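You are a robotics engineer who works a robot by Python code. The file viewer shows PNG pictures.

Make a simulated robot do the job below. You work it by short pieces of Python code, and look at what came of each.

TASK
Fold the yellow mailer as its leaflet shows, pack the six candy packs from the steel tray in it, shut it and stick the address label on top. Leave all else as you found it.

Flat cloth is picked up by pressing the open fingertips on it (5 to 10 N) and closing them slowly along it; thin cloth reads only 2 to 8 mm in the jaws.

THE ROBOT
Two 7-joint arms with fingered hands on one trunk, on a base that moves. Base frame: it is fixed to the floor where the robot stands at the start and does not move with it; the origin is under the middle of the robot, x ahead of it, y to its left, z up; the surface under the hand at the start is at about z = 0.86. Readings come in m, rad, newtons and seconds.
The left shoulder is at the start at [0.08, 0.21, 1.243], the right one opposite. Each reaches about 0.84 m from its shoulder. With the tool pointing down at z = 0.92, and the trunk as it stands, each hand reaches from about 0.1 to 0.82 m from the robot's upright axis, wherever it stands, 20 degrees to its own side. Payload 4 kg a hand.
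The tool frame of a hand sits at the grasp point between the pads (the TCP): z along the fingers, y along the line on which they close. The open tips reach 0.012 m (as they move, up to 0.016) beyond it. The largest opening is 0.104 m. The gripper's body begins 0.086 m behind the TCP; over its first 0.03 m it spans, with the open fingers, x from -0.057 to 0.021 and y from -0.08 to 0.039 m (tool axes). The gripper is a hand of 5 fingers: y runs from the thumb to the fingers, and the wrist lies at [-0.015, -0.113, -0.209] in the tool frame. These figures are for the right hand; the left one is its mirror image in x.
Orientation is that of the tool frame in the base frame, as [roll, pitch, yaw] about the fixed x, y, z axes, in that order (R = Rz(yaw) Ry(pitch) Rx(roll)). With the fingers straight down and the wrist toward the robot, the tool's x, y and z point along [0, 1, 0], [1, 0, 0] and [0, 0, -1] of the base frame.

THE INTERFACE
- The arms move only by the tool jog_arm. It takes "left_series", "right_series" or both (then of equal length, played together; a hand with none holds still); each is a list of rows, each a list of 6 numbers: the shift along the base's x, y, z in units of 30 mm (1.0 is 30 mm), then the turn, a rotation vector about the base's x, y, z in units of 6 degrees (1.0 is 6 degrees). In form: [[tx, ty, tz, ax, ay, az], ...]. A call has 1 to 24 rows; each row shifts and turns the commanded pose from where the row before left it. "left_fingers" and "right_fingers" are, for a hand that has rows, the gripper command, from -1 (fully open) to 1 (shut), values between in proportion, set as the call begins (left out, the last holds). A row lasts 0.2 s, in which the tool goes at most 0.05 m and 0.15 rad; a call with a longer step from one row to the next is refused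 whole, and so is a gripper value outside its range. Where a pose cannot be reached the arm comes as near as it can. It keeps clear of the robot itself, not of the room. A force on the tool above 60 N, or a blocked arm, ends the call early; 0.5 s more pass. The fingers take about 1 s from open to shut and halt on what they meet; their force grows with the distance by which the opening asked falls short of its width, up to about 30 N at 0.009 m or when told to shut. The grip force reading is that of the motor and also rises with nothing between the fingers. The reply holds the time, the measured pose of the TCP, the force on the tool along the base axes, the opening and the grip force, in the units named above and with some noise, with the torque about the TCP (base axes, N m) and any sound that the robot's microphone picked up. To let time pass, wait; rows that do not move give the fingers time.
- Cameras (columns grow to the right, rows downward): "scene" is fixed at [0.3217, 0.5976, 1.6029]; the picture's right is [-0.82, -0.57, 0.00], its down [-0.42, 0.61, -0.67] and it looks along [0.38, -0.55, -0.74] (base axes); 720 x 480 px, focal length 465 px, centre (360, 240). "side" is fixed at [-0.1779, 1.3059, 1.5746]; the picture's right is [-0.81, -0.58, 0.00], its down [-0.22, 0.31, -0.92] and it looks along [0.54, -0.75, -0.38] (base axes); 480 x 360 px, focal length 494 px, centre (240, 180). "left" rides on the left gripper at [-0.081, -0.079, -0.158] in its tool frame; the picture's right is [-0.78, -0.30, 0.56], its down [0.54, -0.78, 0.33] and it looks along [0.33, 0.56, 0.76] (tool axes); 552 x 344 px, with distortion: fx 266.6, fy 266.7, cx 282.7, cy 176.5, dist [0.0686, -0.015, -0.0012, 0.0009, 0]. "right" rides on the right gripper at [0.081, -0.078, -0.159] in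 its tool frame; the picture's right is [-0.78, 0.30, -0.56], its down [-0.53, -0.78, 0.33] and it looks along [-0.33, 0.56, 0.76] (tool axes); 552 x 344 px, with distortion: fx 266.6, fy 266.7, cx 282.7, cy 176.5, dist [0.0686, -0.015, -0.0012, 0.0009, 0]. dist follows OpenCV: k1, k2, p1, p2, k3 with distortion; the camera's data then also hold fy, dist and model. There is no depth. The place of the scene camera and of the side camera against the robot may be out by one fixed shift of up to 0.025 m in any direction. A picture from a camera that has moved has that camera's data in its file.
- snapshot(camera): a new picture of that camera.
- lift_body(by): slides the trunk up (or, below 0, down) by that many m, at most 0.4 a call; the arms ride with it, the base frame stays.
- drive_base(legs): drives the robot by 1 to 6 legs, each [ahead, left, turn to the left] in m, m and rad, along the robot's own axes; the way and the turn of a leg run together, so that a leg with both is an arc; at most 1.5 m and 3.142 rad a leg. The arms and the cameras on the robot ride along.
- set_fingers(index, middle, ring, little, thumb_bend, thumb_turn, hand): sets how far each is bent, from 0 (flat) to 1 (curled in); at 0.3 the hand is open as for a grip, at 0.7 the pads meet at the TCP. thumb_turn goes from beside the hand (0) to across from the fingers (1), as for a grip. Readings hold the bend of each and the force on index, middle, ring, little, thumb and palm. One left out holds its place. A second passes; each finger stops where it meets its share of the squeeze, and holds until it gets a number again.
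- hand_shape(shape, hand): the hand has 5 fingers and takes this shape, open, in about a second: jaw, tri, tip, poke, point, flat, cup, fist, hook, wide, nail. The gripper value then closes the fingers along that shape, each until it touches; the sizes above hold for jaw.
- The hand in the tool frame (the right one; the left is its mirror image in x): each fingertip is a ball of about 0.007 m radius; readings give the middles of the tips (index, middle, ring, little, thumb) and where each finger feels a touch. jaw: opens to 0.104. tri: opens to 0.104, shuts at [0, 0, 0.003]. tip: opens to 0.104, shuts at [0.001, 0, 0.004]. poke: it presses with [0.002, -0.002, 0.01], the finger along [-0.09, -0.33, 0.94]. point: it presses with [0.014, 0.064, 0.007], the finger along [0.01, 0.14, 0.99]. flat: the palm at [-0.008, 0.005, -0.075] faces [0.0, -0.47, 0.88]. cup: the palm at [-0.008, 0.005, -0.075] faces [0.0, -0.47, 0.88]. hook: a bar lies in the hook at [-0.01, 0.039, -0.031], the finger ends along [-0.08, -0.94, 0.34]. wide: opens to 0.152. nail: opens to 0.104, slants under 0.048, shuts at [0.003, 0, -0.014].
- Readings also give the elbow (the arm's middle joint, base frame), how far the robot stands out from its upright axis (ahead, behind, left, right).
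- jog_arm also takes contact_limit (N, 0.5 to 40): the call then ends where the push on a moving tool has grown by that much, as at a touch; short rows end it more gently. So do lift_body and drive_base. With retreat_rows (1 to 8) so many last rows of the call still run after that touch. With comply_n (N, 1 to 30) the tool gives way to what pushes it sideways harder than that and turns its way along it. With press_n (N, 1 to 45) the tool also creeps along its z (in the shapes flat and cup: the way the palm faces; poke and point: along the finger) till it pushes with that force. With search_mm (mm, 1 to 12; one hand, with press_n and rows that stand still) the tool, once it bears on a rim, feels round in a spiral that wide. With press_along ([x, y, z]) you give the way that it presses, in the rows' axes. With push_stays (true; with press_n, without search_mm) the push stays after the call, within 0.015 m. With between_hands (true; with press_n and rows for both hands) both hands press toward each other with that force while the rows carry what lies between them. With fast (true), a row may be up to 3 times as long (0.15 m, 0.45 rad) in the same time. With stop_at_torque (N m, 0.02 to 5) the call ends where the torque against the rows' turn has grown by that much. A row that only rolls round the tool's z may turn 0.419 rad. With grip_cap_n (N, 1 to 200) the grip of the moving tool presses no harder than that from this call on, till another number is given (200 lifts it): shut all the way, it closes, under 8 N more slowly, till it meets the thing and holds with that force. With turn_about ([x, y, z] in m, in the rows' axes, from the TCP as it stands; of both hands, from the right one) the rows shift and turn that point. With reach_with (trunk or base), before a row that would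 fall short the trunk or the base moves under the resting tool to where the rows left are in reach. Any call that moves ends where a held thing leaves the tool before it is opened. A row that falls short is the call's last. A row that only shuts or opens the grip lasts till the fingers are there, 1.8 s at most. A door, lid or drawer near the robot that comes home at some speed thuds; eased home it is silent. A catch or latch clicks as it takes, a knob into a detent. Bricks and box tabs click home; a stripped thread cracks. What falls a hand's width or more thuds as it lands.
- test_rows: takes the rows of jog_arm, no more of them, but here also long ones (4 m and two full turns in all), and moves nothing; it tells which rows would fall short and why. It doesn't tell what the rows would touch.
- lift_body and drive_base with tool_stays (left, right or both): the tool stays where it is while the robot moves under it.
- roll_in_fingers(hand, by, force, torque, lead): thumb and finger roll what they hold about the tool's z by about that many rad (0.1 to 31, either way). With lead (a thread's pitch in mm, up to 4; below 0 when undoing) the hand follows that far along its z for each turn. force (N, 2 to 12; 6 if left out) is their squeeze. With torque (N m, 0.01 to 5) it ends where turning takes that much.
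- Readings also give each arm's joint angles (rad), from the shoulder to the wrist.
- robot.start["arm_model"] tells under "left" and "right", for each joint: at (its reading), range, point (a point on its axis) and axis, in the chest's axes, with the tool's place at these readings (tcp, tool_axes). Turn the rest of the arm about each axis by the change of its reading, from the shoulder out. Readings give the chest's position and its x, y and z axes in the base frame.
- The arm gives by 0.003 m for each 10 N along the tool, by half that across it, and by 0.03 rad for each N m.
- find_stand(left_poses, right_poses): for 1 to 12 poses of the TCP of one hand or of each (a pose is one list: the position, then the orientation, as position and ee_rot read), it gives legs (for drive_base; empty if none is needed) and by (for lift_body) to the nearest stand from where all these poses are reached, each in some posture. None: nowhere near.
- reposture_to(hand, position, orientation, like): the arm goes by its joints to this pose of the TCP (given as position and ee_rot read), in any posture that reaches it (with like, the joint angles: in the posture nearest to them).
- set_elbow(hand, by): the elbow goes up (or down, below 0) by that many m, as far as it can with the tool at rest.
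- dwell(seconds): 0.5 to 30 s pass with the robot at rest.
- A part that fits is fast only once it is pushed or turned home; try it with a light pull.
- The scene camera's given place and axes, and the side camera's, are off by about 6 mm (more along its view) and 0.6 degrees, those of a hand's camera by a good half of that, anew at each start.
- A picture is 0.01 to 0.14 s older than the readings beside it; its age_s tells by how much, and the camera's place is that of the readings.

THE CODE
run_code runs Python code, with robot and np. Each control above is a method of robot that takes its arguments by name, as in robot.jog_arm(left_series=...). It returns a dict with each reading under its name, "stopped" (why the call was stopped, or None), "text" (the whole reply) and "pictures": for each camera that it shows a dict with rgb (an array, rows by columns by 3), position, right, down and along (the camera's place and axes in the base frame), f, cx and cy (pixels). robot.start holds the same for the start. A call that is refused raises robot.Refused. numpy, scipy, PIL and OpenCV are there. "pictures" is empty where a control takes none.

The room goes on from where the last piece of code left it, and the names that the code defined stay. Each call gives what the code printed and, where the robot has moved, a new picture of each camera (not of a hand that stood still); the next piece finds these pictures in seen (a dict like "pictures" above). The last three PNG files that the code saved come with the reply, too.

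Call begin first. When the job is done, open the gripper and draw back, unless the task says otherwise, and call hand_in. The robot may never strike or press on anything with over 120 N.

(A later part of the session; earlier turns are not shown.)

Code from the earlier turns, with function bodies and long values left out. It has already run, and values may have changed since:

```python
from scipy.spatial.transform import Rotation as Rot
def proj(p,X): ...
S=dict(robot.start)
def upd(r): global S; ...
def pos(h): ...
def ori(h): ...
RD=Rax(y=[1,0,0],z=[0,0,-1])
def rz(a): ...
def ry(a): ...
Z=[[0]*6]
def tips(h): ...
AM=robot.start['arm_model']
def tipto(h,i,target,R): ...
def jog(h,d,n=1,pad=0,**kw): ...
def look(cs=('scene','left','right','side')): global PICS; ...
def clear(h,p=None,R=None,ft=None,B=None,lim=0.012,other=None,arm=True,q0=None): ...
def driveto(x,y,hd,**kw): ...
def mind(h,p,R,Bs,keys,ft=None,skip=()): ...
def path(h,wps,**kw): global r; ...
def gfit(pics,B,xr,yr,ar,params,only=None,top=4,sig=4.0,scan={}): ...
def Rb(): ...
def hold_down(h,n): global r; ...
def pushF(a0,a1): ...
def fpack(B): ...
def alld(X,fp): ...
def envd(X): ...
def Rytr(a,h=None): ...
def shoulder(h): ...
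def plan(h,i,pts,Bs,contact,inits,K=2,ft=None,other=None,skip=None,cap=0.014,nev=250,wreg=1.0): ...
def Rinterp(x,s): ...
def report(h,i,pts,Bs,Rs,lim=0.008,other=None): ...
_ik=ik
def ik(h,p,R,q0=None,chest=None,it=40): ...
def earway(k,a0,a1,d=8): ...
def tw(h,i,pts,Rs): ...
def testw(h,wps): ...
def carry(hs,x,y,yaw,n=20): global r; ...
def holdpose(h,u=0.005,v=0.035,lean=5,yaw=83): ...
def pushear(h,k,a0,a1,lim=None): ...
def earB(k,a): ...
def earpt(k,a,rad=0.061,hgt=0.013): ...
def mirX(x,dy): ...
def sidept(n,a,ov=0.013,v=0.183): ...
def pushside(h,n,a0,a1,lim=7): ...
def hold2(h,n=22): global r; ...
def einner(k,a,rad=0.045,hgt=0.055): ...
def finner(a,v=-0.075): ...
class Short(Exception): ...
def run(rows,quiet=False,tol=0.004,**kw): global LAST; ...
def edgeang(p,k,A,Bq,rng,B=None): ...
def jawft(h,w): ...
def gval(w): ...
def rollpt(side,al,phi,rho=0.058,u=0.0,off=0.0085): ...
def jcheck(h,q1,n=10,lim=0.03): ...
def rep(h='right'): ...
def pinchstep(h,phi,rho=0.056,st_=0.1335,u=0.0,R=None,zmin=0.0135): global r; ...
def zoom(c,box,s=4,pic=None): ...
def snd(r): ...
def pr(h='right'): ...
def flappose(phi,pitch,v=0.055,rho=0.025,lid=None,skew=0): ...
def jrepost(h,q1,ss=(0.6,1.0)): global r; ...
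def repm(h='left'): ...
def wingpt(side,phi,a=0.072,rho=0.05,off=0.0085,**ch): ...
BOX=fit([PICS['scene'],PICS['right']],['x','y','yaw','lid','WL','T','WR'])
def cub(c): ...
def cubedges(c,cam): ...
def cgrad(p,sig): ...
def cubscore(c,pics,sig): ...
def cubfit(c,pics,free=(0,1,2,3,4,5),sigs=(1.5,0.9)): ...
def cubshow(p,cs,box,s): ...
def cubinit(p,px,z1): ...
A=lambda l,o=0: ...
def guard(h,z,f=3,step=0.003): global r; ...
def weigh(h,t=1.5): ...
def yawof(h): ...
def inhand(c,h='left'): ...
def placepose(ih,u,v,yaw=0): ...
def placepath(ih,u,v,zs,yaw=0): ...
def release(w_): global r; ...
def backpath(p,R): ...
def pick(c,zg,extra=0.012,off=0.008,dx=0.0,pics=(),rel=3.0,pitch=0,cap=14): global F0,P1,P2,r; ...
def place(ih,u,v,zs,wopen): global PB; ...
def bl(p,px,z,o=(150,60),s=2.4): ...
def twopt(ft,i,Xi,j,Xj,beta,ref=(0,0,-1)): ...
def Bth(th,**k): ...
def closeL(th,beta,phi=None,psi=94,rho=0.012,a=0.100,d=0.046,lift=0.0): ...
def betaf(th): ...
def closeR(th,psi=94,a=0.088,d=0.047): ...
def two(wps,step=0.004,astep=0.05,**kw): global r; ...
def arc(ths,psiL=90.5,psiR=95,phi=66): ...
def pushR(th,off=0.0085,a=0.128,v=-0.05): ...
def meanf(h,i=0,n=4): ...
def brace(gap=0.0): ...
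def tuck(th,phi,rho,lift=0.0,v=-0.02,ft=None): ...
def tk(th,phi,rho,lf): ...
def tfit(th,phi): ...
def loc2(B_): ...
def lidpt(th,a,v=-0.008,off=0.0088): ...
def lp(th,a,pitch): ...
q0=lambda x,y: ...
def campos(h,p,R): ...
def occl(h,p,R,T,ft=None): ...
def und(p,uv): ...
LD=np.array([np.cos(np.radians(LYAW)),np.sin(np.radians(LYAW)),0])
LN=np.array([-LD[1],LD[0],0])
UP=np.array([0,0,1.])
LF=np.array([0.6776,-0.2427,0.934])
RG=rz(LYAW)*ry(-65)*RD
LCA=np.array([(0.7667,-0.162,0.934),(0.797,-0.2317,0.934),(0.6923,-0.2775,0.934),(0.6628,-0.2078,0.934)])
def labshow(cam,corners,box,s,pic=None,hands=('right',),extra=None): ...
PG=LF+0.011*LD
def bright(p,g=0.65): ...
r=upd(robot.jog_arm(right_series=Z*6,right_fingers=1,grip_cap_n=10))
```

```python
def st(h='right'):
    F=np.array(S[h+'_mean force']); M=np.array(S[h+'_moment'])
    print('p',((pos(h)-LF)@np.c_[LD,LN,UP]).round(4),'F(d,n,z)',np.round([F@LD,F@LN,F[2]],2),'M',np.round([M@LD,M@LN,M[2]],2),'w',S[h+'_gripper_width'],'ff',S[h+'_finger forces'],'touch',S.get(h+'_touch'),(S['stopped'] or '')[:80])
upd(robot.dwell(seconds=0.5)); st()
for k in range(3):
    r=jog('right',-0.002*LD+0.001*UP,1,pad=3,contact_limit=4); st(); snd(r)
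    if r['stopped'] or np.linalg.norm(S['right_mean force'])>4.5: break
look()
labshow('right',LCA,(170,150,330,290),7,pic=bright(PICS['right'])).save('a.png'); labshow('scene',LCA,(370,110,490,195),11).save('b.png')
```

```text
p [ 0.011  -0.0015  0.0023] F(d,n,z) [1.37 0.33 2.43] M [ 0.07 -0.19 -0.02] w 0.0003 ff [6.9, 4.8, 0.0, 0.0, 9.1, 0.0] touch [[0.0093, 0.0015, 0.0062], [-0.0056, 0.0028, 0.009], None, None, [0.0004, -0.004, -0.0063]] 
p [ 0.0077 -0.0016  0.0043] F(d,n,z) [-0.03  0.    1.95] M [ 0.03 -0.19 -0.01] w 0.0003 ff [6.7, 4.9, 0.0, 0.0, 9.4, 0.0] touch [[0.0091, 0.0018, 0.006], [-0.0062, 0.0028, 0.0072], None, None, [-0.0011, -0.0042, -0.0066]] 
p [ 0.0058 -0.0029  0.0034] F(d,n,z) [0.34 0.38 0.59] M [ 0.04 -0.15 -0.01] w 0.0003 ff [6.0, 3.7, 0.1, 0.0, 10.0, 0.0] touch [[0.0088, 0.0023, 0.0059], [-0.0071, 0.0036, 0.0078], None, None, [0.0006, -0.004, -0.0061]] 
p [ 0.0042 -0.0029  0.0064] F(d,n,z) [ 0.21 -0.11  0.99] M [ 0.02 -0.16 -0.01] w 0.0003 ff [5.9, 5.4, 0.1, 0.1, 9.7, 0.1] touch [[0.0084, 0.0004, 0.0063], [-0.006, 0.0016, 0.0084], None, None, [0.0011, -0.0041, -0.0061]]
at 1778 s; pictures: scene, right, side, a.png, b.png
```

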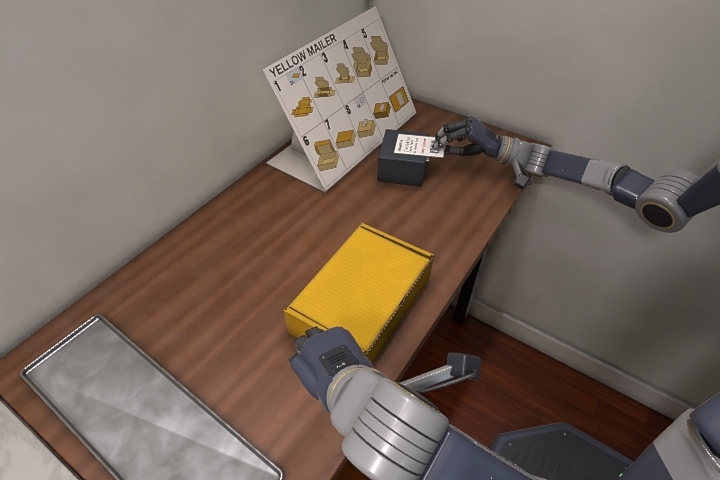

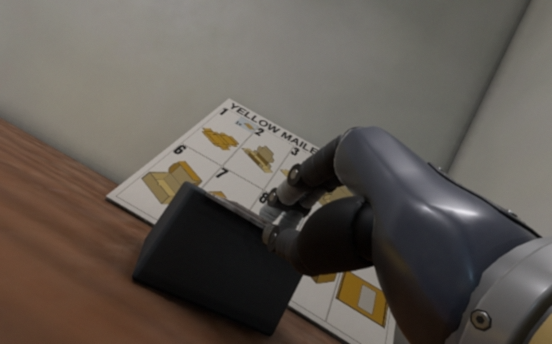

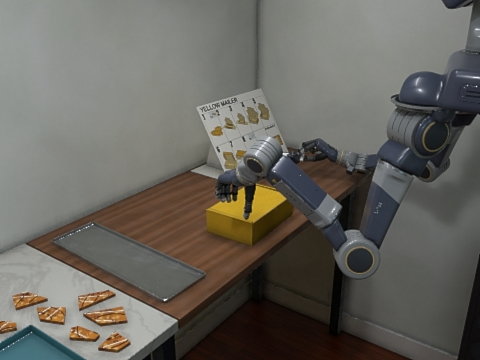

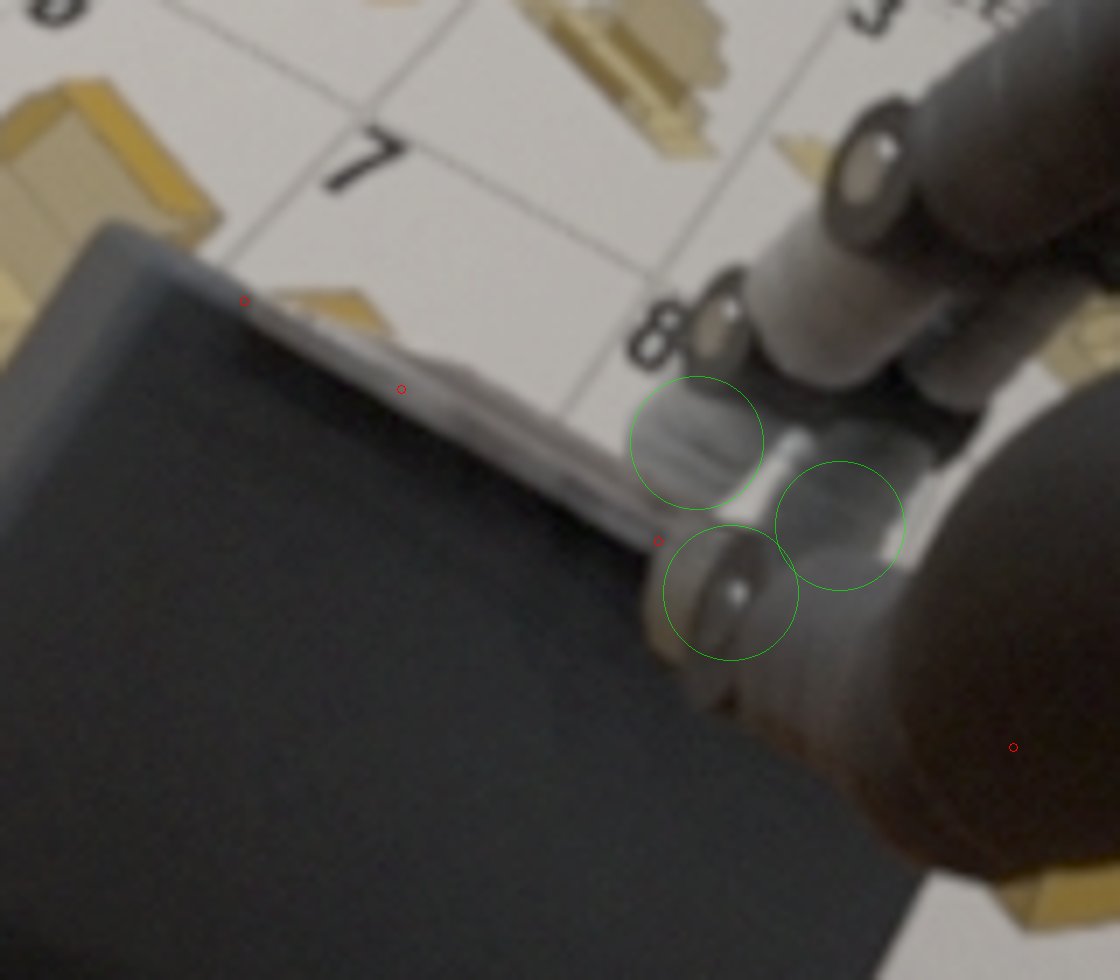

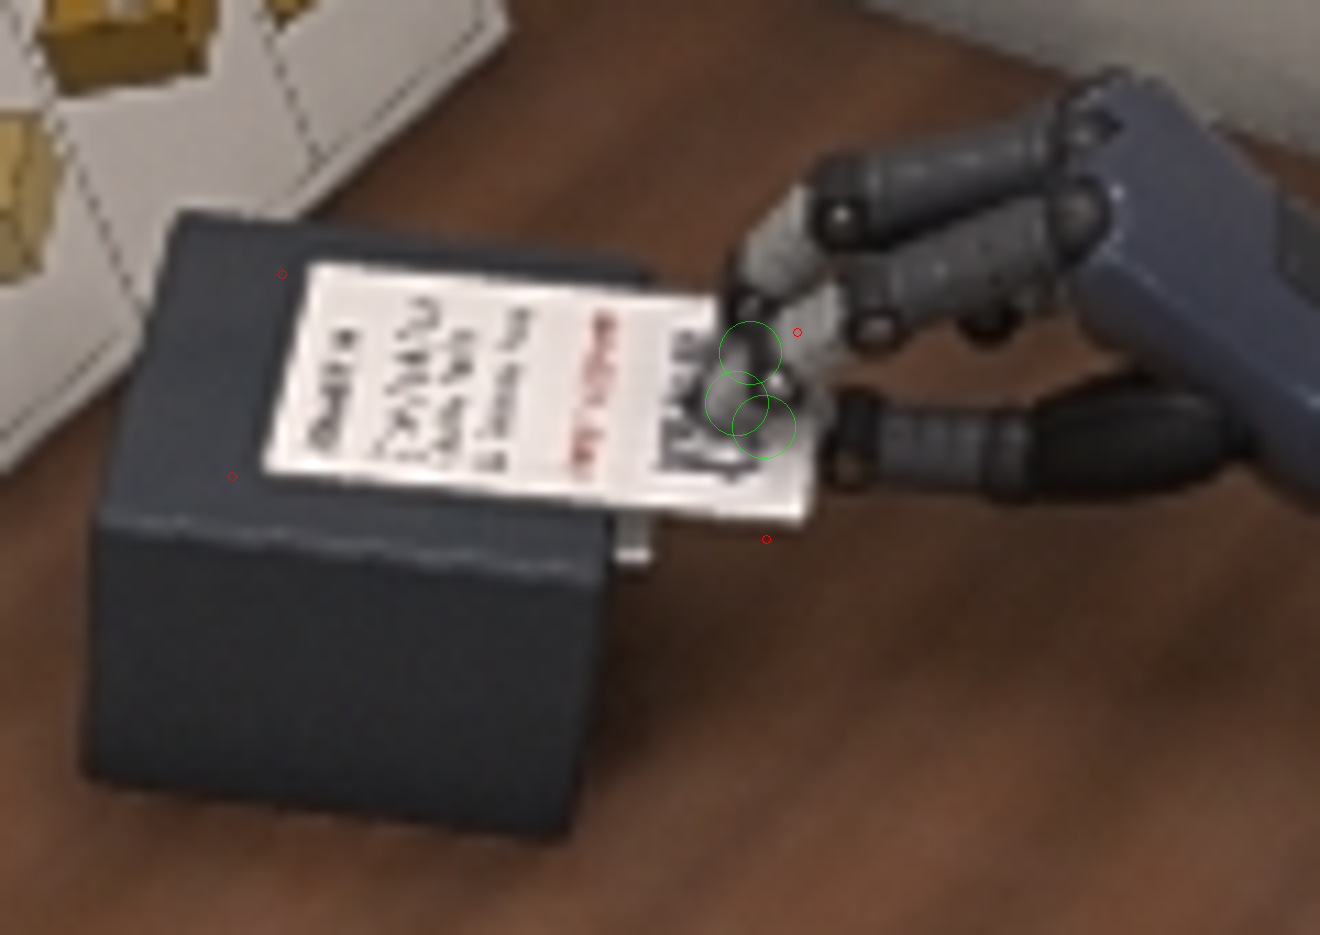

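```python
for k in range(5):
    r=jog('right',0.012*UP,3,pad=2,contact_limit=5); st(); snd(r)
    if r['stopped']: break
look()
labshow('right',LCA,(130,130,350,310),5,pic=bright(PICS['right'])).save('a.png'); labshow('scene',LCA,(370,90,500,195),10).save('b.png')
```

```text
p [ 0.0054 -0.0026  0.0155] F(d,n,z) [ 0.34 -0.04  0.27] M [ 0.02  0.   -0.02] w 0.0003 ff [4.6, 3.2, 0.0, 0.0, 7.4, 0.0] touch [[0.0087, 0.0015, 0.0058], [-0.0081, 0.0012, 0.0041], None, None, [-0.0003, -0.0007, 0.0007]] 
p [ 0.0048 -0.0036  0.029 ] F(d,n,z) [ 0.44 -0.02  0.59] M [-0.   -0.01  0.02] w 0.0003 ff [4.4, 3.3, 0.1, 0.1, 7.6, 0.1] touch [[0.0088, -0.0005, 0.0056], [-0.0089, 0.0013, 0.0041], None, None, [0.0003, -0.0001, 0.0019]] 
p [ 0.0044 -0.0018  0.0387] F(d,n,z) [ 0.34  0.11 -0.11] M [0.02 0.01 0.01] w 0.0003 ff [4.1, 3.6, 0.0, 0.0, 7.6, 0.0] touch [[0.0087, -0.0002, 0.0042], [-0.0087, 0.0014, 0.004], None, None, [-0.0001, -0.0001, 0.0022]] 
p [ 0.0054 -0.0029  0.0531] F(d,n,z) [ 0.04  0.63 -0.07] M [-0.06  0.01  0.01] w 0.0003 ff [4.0, 3.7, 0.0, 0.0, 7.6, 0.0] touch [[0.0094, -0.0009, 0.0039], [-0.0092, 0.0012, 0.0032], None, None, [0.0003, -0.0005, 0.0019]] 
p [ 0.0053 -0.0019  0.0652] F(d,n,z) [0.15 0.37 0.31] M [ 0.01 -0.02  0.03] w 0.0003 ff [4.1, 3.8, 0.0, 0.0, 7.7, 0.0] touch [[0.0096, -0.0002, 0.0033], [-0.009, 0.001, 0.0027], None, None, [0.0001, 0.0005, 0.0017]]
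at 1784 s; pictures: scene, right, side, a.png, b.png
```

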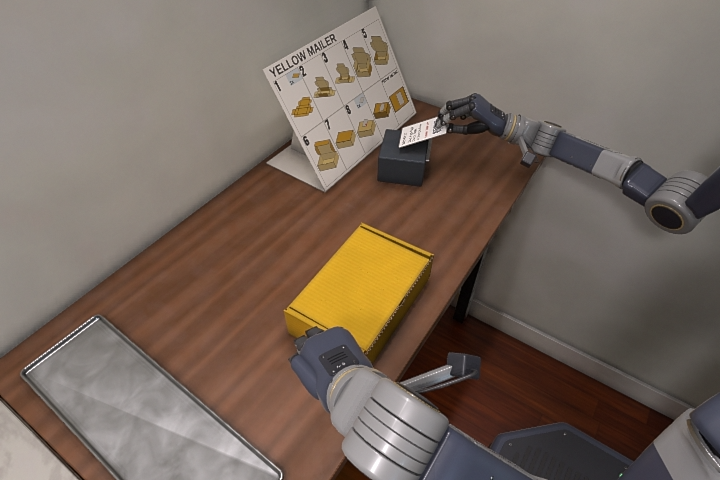

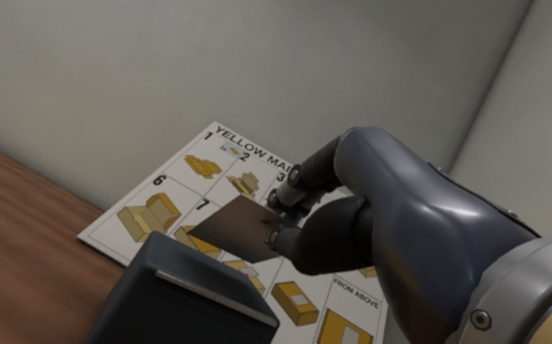

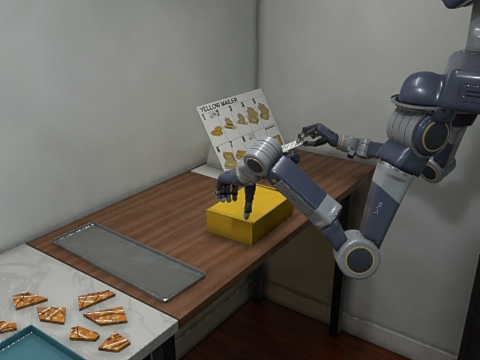

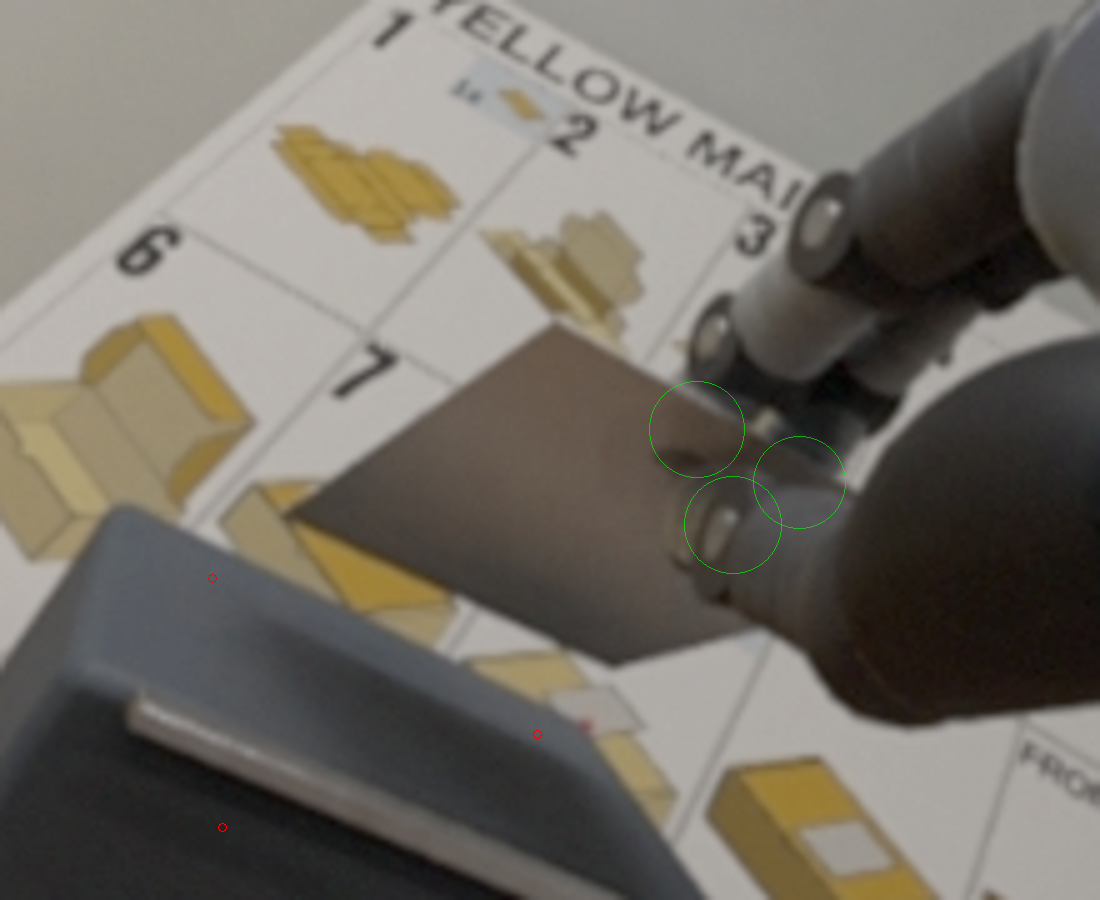

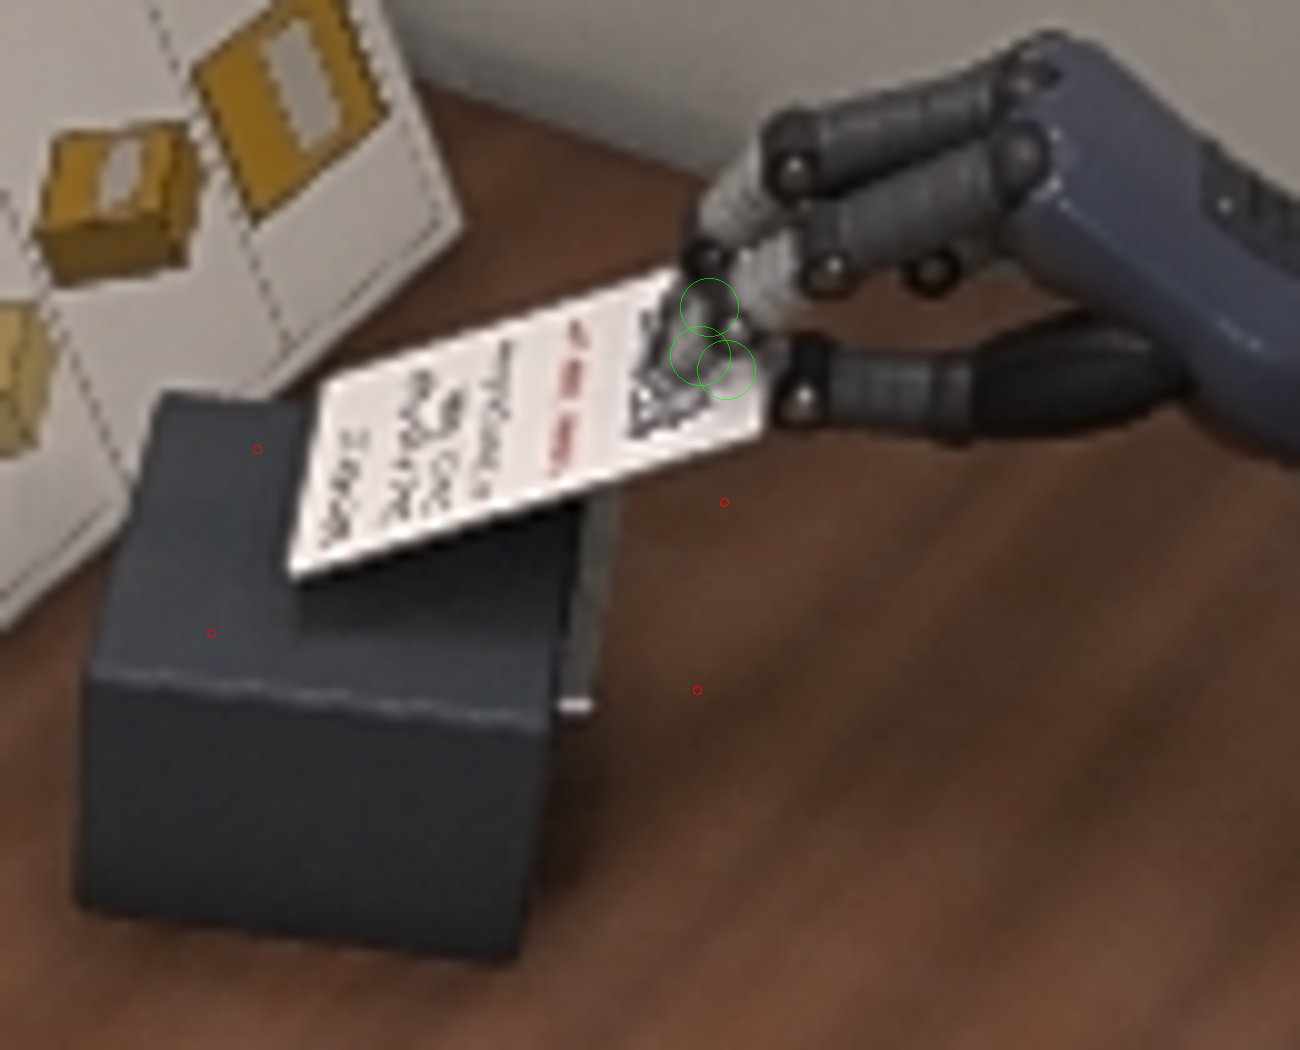

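```python
r=jog('right',0.035*UP,7,pad=2,contact_limit=5); st(); snd(r)
look(); PA1={c:PICS[c] for c in PICS}; TA1=(pos('right'),ori('right'))
labshow('right',None,(160,160,330,300),6,pic=bright(PICS['right'])).save('a.png'); labshow('scene',None,(380,80,490,170),11).save('b.png')
```

```text
p [ 0.0053 -0.0016  0.0988] F(d,n,z) [ 0.24 -0.19  0.03] M [ 0.04 -0.02  0.  ] w 0.0003 ff [3.8, 3.5, 0.0, 0.0, 7.3, 0.0] touch [[0.0095, -0.0007, 0.0041], [-0.0091, 0.0013, 0.0034], None, None, [0.0005, 0.0001, 0.0023]]
at 1786 s; pictures: scene, right, side, a.png, b.png
```

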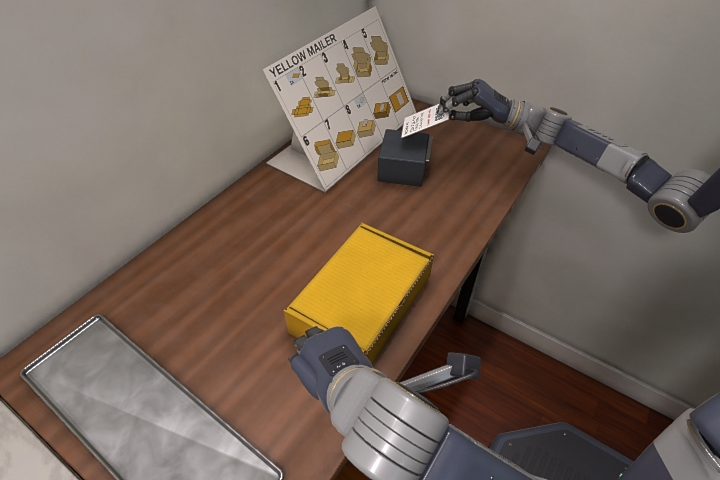

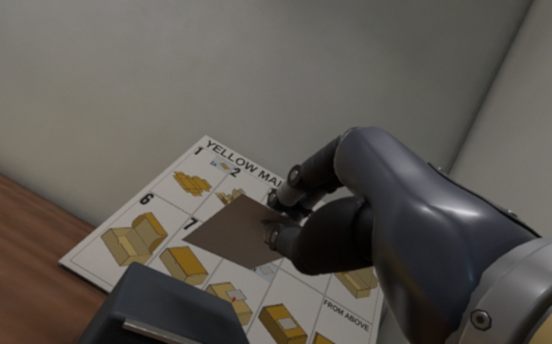

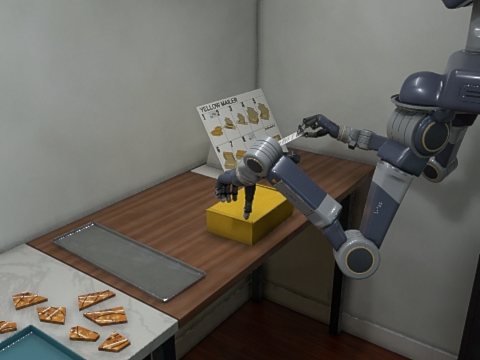

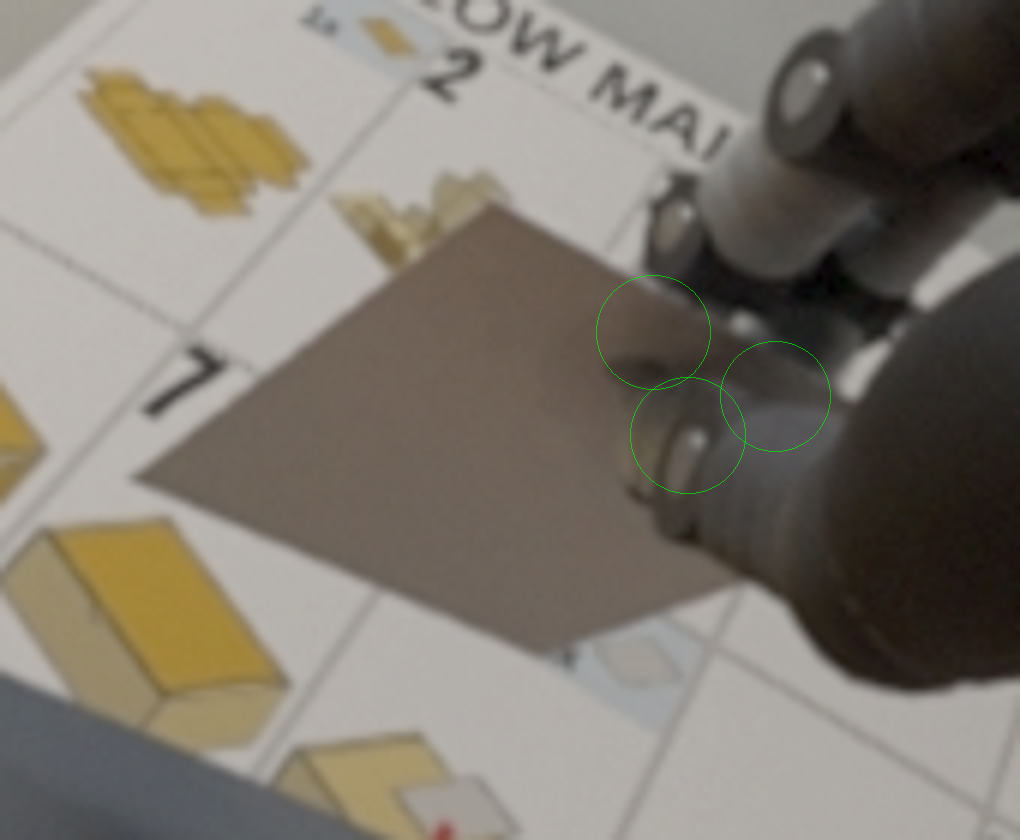

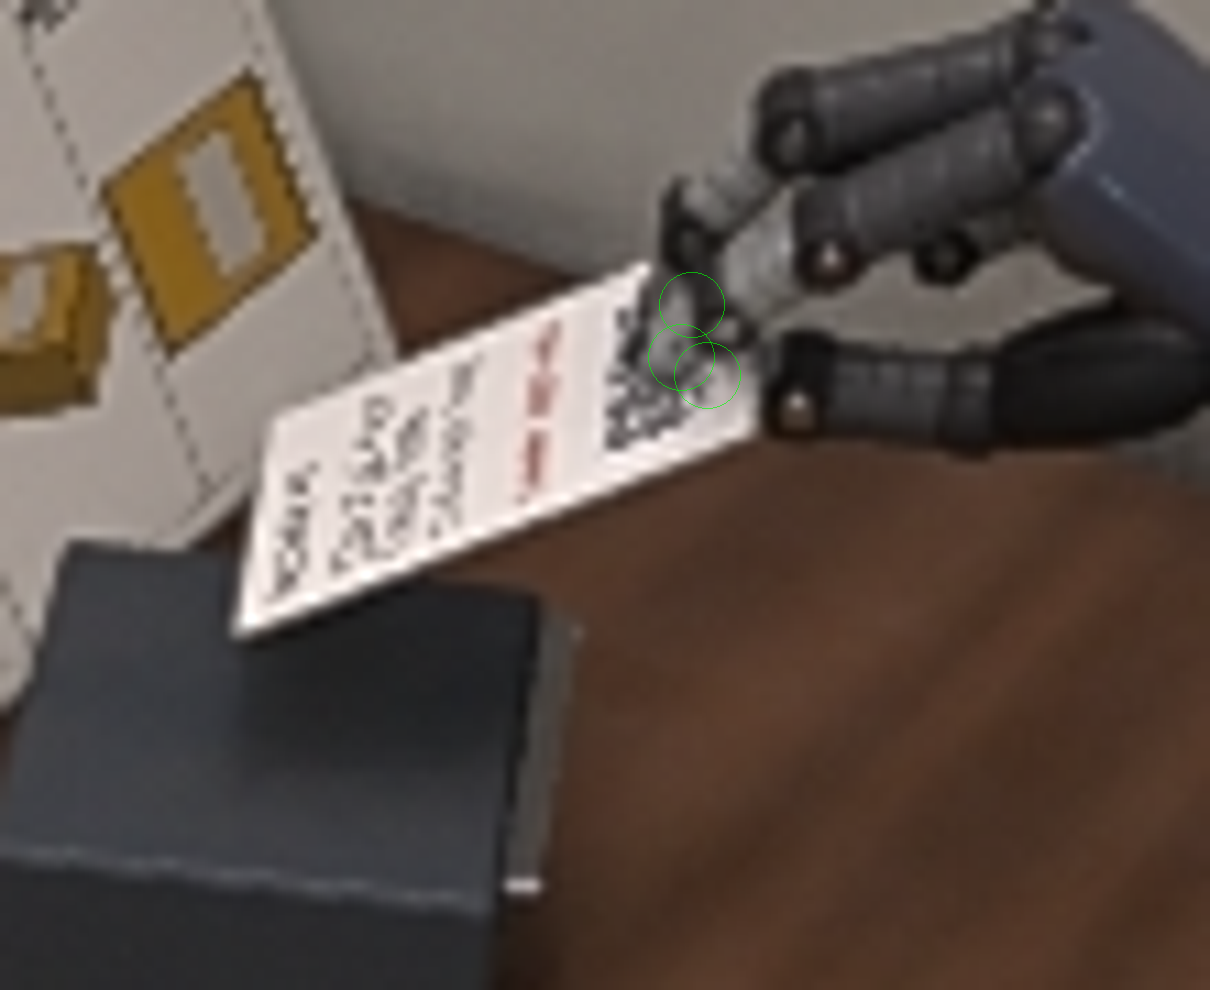

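```python
from scipy.optimize import least_squares
LW,LL=0.076,0.114
def labcorn(x,L=None):
    # label corners in the tool frame: near-left, far-left, far-right, near-right ; x = near-edge middle (3) + rotvec
    L=L or LL; R_=Rot.from_rotvec(x[3:6]); c=np.array([(LW/2,0,0),(LW/2,0,L),(-LW/2,0,L),(-LW/2,0,0)])
    return x[:3]+R_.apply(c)
def labfit(obs,T,x0=None,freeL=False):
    p_,R_=T
    def res(x):
        C=labcorn(x,x[6] if freeL else None); Wd=p_+R_.apply(C); o=[]
        for pic,i,uv in obs: o+=list(proj(pic,Wd[i])[0]-uv)
        n=Rot.from_rotvec(x[3:6]).apply([0,1,0]); o.append((np.array([0,0.0003,0.003])-x[:3])@n*1000)
        return np.array(o)
    x0=np.r_[0,0,-0.011,0.1,0,0] if x0 is None else np.array(x0[:6])
    if freeL: x0=np.r_[x0,LL]
    s=least_squares(res,x0,x_scale=np.r_[[0.001]*3,[0.01]*3,[0.001]*freeL]); print('res',s.fun.round(1),'x',s.x[:3].round(4),np.degrees(s.x[3:6]).round(1),s.x[6:]); return s.x
def zp(uv,o,s): return np.array(uv)/s+np.array(o)-0.5
obs=[(PA1['right'],0,zp((493,203),(160,160),6)),(PA1['right'],1,zp((131,478),(160,160),6)),(PA1['right'],2,zp((540,656),(160,160),6)),
     (PA1['scene'],1,zp((234,638),(380,80),11)),(PA1['scene'],2,zp((272,416),(380,80),11)),(PA1['scene'],0,zp((757,432),(380,80),11))]
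labfit(obs,TA1,freeL=True); LX=labfit(obs,TA1); print(labcorn(LX).round(4))
yb=BOX['yaw']; BU=np.array([np.cos(np.radians(yb)),np.sin(np.radians(yb)),0]); BV=np.array([-BU[1],BU[0],0]); BC=np.array([BOX['x'],BOX['y'],0])
def lidp(u,v,h=0): return BC+u*BU+v*BV+UP*(0.9338+u*0.023+h)
for pch in (60,65,75):
    R_=rz(yb)*ry(-pch)*RD; p_=lidp(-0.046,-0.020,0.023)
    q,err,pts=ik('right',p_,R_); print(pch,q.round(2),round(err,4),pts[3].round(3),pts[5].round(3),clear('right',p_,R_,lim=0.02))
print(np.array(AM['right']['range']).round(2).tolist())
```

```text
res [ 0.1  0.  -0.1 -0.1  0.2  0.1  0.  -0.4 -0.1  0.3  0.2  0.6 -0.3] x [ 0.0005  0.0021 -0.0121] [ 5.7  0.8 -3.1] [0.11502165]
res [ 0.   0.2 -0.1 -0.2  0.2  0.1  0.3 -0.4  0.1  0.4 -0.1  0.6 -0.4] x [ 0.0004  0.0022 -0.0115] [ 5.8  0.9 -3.1] []
[[ 0.0383  0.0002 -0.0122]
 [ 0.0399 -0.0114  0.1011]
 [-0.036  -0.0074  0.1026]
 [-0.0376  0.0042 -0.0108]]
60 [-0.63  0.24 -0.36  1.22 -1.72 -0.95  1.81] 0.0001 [ 0.154 -0.103  0.979] [0.324 0.145 0.962] lid/tM:6 F/tM:7 T/tM:8
65 [-0.61  0.25 -0.39  1.14 -1.85 -1.01  1.94] 0.0001 [ 0.157 -0.103  0.979] [0.324 0.145 0.941] F/tM:4 lid/tM:4 T/tM:6
75 [-0.56  0.31 -0.5   0.95 -2.03 -1.18  2.17] 0.0002 [ 0.174 -0.098  0.983] [0.33  0.145 0.9  ] F/tM:-1 lid/tM:1 T/tM:2
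[[-1.87, 1.87], [-1.15, 2.16], [-2.57, 2.57], [0.03, 2.57], [-2.86, 2.86], [-2.01, 2.01], [-3.0, 3.0]]
at 1786 s; pictures: none, as the robot has not moved
```

```python
LL=0.115; LX=labfit(obs,TA1)
print(S['chest position'],S['chest axes'],S['stands out'],S['right_joint angles'])
```

```text
res [ 0.1  0.1 -0.1 -0.1  0.2  0.1  0.  -0.4 -0.1  0.4  0.2  0.6 -0.3] x [ 0.0005  0.0021 -0.0121] [ 5.7  0.8 -3.1] []
[0.0308, 0.0812, 1.274] [[1.0, -0.006, -0.0023], [0.006, 1.0, 0.0001], [0.0023, -0.0001, 1.0]] [0.679, 0.27, 0.458, 0.482] [0.935, 0.564, -0.705, 1.077, 2.279, -0.777, -1.857]
at 1786 s; pictures: none, as the robot has not moved
```

```python
def simpath(h,wps,n=4,lab=True):
    cur=(pos(h),ori(h)); q=None
    for j,(p,R) in enumerate(wps):
        p=np.array(p,float)
        for s in np.linspace(0,1,n*3+1)[1:]:
            Rs=Rot.from_rotvec((R*cur[1].inv()).as_rotvec()*s)*cur[1]; pp=cur[0]+(p-cur[0])*s
            q,err,pts=_ik(h,pp,Rs,q)
            if abs(s*n-round(s*n))<1e-6: print(j,round(s,2),q.round(2),round(err,4),'el',pts[3].round(2),'low',round((pp+Rs.apply(labcorn(LX)))[:,2].min(),3) if lab else '')
        cur=(p,R)
w=[((0.60,-0.22,1.08),rz(15)*ry(-35)*RD),((0.55,0.05,1.08),rz(yb)*ry(-35)*RD),((0.55,0.05,1.05),rz(yb)*ry(-60)*RD),((0.56,0.05,0.96),rz(yb)*ry(-60)*RD)]
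simpath('right',w); testw('right',w)
```

```text
0 0.25 [ 1.11  0.56 -0.9   1.3   2.01 -0.62 -1.51] 0.0 el [ 0.16 -0.27  1.01] low 0.981
0 0.5 [ 1.29  0.64 -1.14  1.5   1.68 -0.51 -1.05] 0.0 el [ 0.14 -0.3   1.03] low 0.983
0 0.75 [ 1.37  0.75 -1.27  1.66  1.29 -0.53 -0.52] 0.0 el [ 0.13 -0.33  1.05] low 0.986
0 1.0 [ 1.37  0.81 -1.25  1.79  1.02 -0.71 -0.18] 0.0 el [ 0.13 -0.34  1.06] low 0.99
1 0.25 [ 1.26  0.65 -1.26  1.96  0.57 -0.81  0.13] 0.0 el [ 0.14 -0.3   1.03] low 0.99
1 0.5 [ 1.04  0.5  -1.25  2.06  0.16 -0.95  0.36] 0.0 el [ 0.16 -0.26  1.01] low 0.99
1 0.75 [ 0.71  0.46 -1.21  2.07 -0.2  -1.12  0.62] 0.0 el [ 0.19 -0.23  1.  ] low 0.99
1 1.0 [ 0.35  0.54 -1.17  1.99 -0.43 -1.34  0.86] 0.0 el [ 0.24 -0.2   1.01] low 0.99
2 0.25 [ 0.45  0.42 -1.28  1.98 -0.62 -1.18  0.92] 0.0 el [ 0.2 -0.2  1. ] low 0.989
2 0.5 [ 0.59  0.28 -1.39  1.95 -0.84 -0.99  1.  ] 0.0 el [ 0.16 -0.19  0.99] low 0.988
2 0.75 [ 0.82  0.12 -1.55  1.89 -1.12 -0.78  1.12] 0.0002 el [ 0.12 -0.17  0.98] low 0.988
2 1.0 [ 1.05  0.19 -1.85  1.82 -1.37 -0.78  1.42] 0.0 el [ 0.12 -0.19  0.98] low 0.989
3 0.25 [ 1.06  0.22 -1.89  1.75 -1.43 -0.81  1.54] 0.0001 el [ 0.12 -0.2   0.98] low 0.967
3 0.5 [ 1.06  0.24 -1.91  1.68 -1.49 -0.83  1.65] 0.0001 el [ 0.13 -0.21  0.98] low 0.944
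3 0.75 [ 1.04  0.24 -1.92  1.6  -1.55 -0.84  1.75] 0.0001 el [ 0.13 -0.21  0.98] low 0.922
3 1.0 [ 1.01  0.24 -1.9   1.52 -1.61 -0.86  1.85] 0.0001 el [ 0.13 -0.21  0.98] low 0.899
every row is in reach
at 1786 s; pictures: scene, side
```

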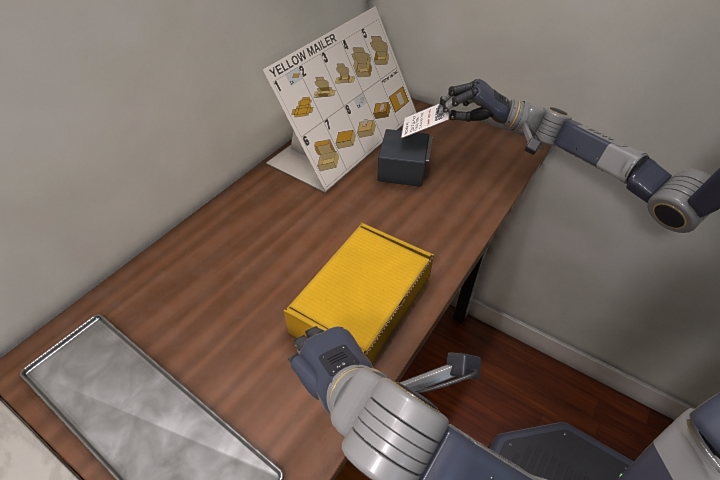

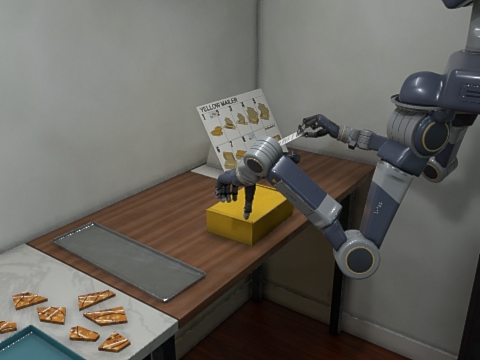

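```python
w=[((0.62,-0.22,1.085),rz(15)*ry(-38)*RD),((0.59,0.05,1.085),rz(yb)*ry(-38)*RD)]
r=path('right',w[:1],step=0.015,astep=0.06); print(r['stopped'],pos('right'),S['right_joint angles'],S['right_finger forces'])
if not r['stopped']:
    r=path('right',w[1:],step=0.018,astep=0.06); print(r['stopped'],pos('right'),S['right_joint angles'],S['right_finger forces'],S['right_elbow'])
look()
def labnow(): return pos('right')+ori('right').apply(labcorn(LX))
labshow('right',labnow(),(160,160,330,300),6,pic=bright(PICS['right'])).save('a.png'); labshow('scene',labnow(),(300,120,560,340),5).save('b.png')
```

```text
None [ 0.619  -0.2203  1.0862] [1.353, 0.894, -1.318, 1.742, 1.042, -0.572, -0.129] [3.8, 3.6, 0.0, 0.0, 7.3, 0.0]
None [0.5903 0.0514 1.0844] [0.318, 0.579, -1.101, 1.881, -0.429, -1.216, 0.878] [4.5, 4.2, 0.0, 0.1, 8.7, 0.0] [0.2491, -0.1934, 1.0162]
at 1792 s; pictures: scene, right, side, a.png, b.png
```

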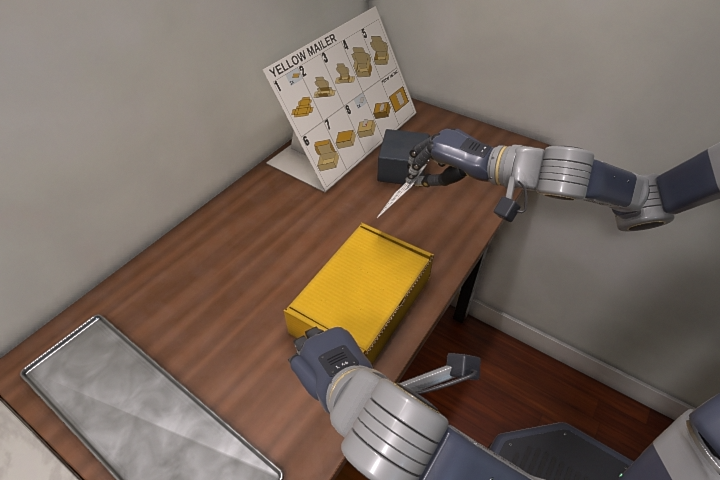

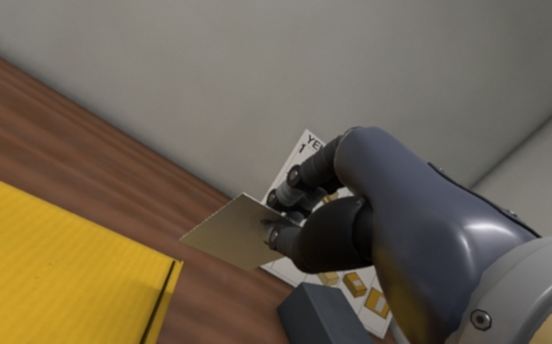

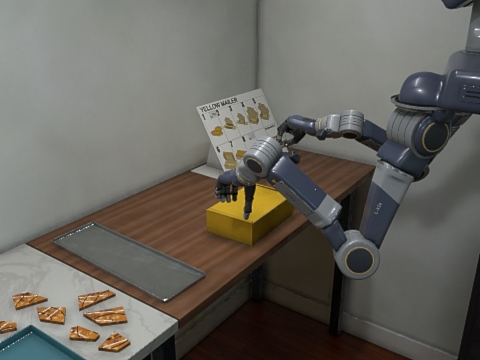

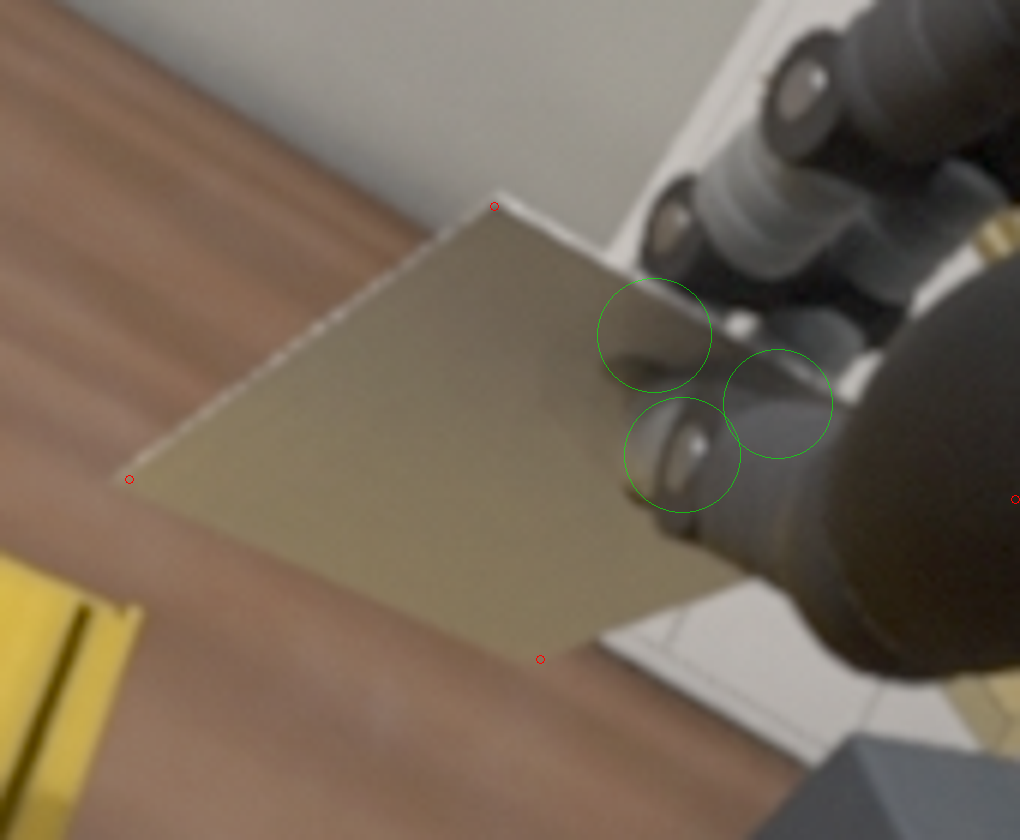

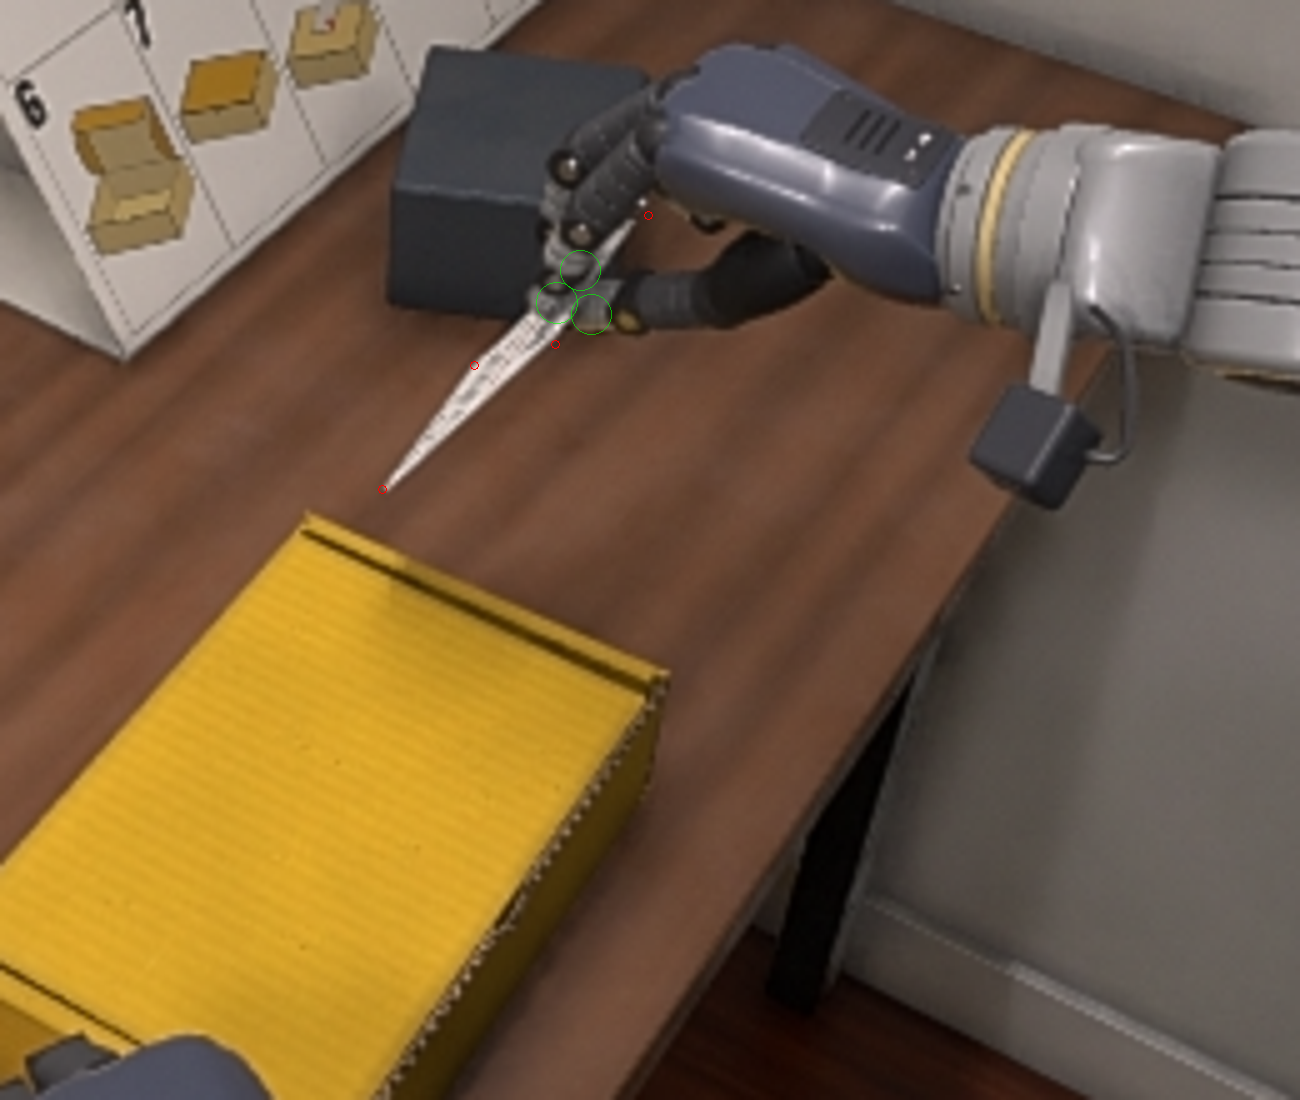

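```python
r=driveto(0.0,0.20,0); print(pos('right'),pos('left'),S['right_finger forces'])
R62=rz(yb)*ry(-62)*RD
w=[(lidp(-0.04,-0.02,0.10),R62)]
simpath('right',w); testw('right',w)
# left hand candidates for the holding finger
upd(robot.hand_shape(shape='poke',hand='left')); print(np.round(S['left_fingertips'],4).tolist())
tgt=lidp(0.044,-0.02,0.010)
pR=lidp(-0.044,-0.02,0.022)
for yw in (-30,-50,-70,-90):
    for pch in (0,15,30):
        R_=rz(yw)*ry(-pch)*RD; p_=tipto('left',0,tgt,R_); q,err,pts=ik('left',p_,R_)
        print(yw,pch,q.round(2),round(err,4),round(np.linalg.norm(pts[5]-shoulder('left')),3),clear('left',p_,R_,lim=0.025,other=(pR,R62)))
```

```text
stand [-0.0017, 0.209, 0.001] [0.0006, 0.2083, 1.2734] None
[0.563  0.1822 1.0844] [0.4667 0.5329 1.0281] [4.5, 4.1, 0.0, 0.0, 8.7, 0.0]
0 0.25 [ 0.4   0.47 -1.17  1.85 -0.62 -1.05  0.96] 0.0 el [ 0.19 -0.07  1.  ] low 0.991
0 0.5 [ 0.48  0.35 -1.23  1.8  -0.86 -0.88  1.09] 0.0 el [ 0.15 -0.06  0.99] low 0.985
0 0.75 [ 0.57  0.24 -1.27  1.73 -1.15 -0.72  1.28] 0.0 el [ 0.12 -0.05  0.98] low 0.98
0 1.0 [ 0.65  0.17 -1.31  1.64 -1.52 -0.64  1.59] 0.0 el [ 0.1  -0.04  0.98] low 0.975
every row is in reach
[[-0.0021, 0.0023, 0.0046], [0.0096, -0.003, -0.044], [0.0256, -0.0069, -0.0513], [0.0375, -0.0097, -0.0556], [-0.0116, 0.002, -0.038]]
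-30 0 [-0.06  1.   -0.72  0.88  0.55 -1.07  0.08] 0.0 0.526 lid/iD:3 other-20:mM/tP:18
-30 15 [ 0.06  0.79 -0.73  1.12  0.43 -0.84  0.1 ] 0.0001 0.487 lid/iD:3 other-20:mM/tP:5
-30 30 [ 0.12  0.6  -0.71  1.22  0.34 -0.52  0.04] 0.0 0.469 other-20:palm/cam:-13 lid/iD:3
-50 0 [-0.04  1.07 -0.7   0.73  0.87 -1.07 -0.44] 0.0001 0.546 lid/iD:3 other-20:mM/tP:21
-50 15 [ 0.09  0.88 -0.71  0.95  0.95 -0.86 -0.55] 0.0002 0.515 lid/iD:3 other-20:iM/tP:13
-50 30 [ 0.18  0.73 -0.7   1.03  1.21 -0.65 -0.86] 0.0 0.503 lid/iD:3 other-20:iD/tP:6
-70 0 [-0.1   1.2  -0.67  0.43  1.14 -1.15 -0.99] 0.0 0.578 lid/iD:3
-70 15 [ 0.02  1.04 -0.62  0.61  1.32 -1.06 -1.14] 0.0001 0.561 lid/iD:3 other-20:iD/tM:24
-70 30 [ 0.08  0.93 -0.56  0.62  1.59 -1.01 -1.42] 0.0001 0.559 lid/iD:3 other-20:iD/tM:21
-90 0 [-0.16  1.3  -0.67  0.19  1.28 -1.28 -1.42] 0.0185 0.593 lid/iD:3 IK!0.018
-90 15 [-0.14  1.28  0.09  0.07  0.84 -1.31 -1.67] 0.0141 0.598 lid/iD:3 IK!0.014 j4:0.07
-90 30 [-0.04  1.19 -0.52  0.12  1.7  -1.33 -1.8 ] 0.0235 0.596 lid/iD:3 IK!0.023 j4:0.12
at 1796 s; pictures: scene, right, left, side
```

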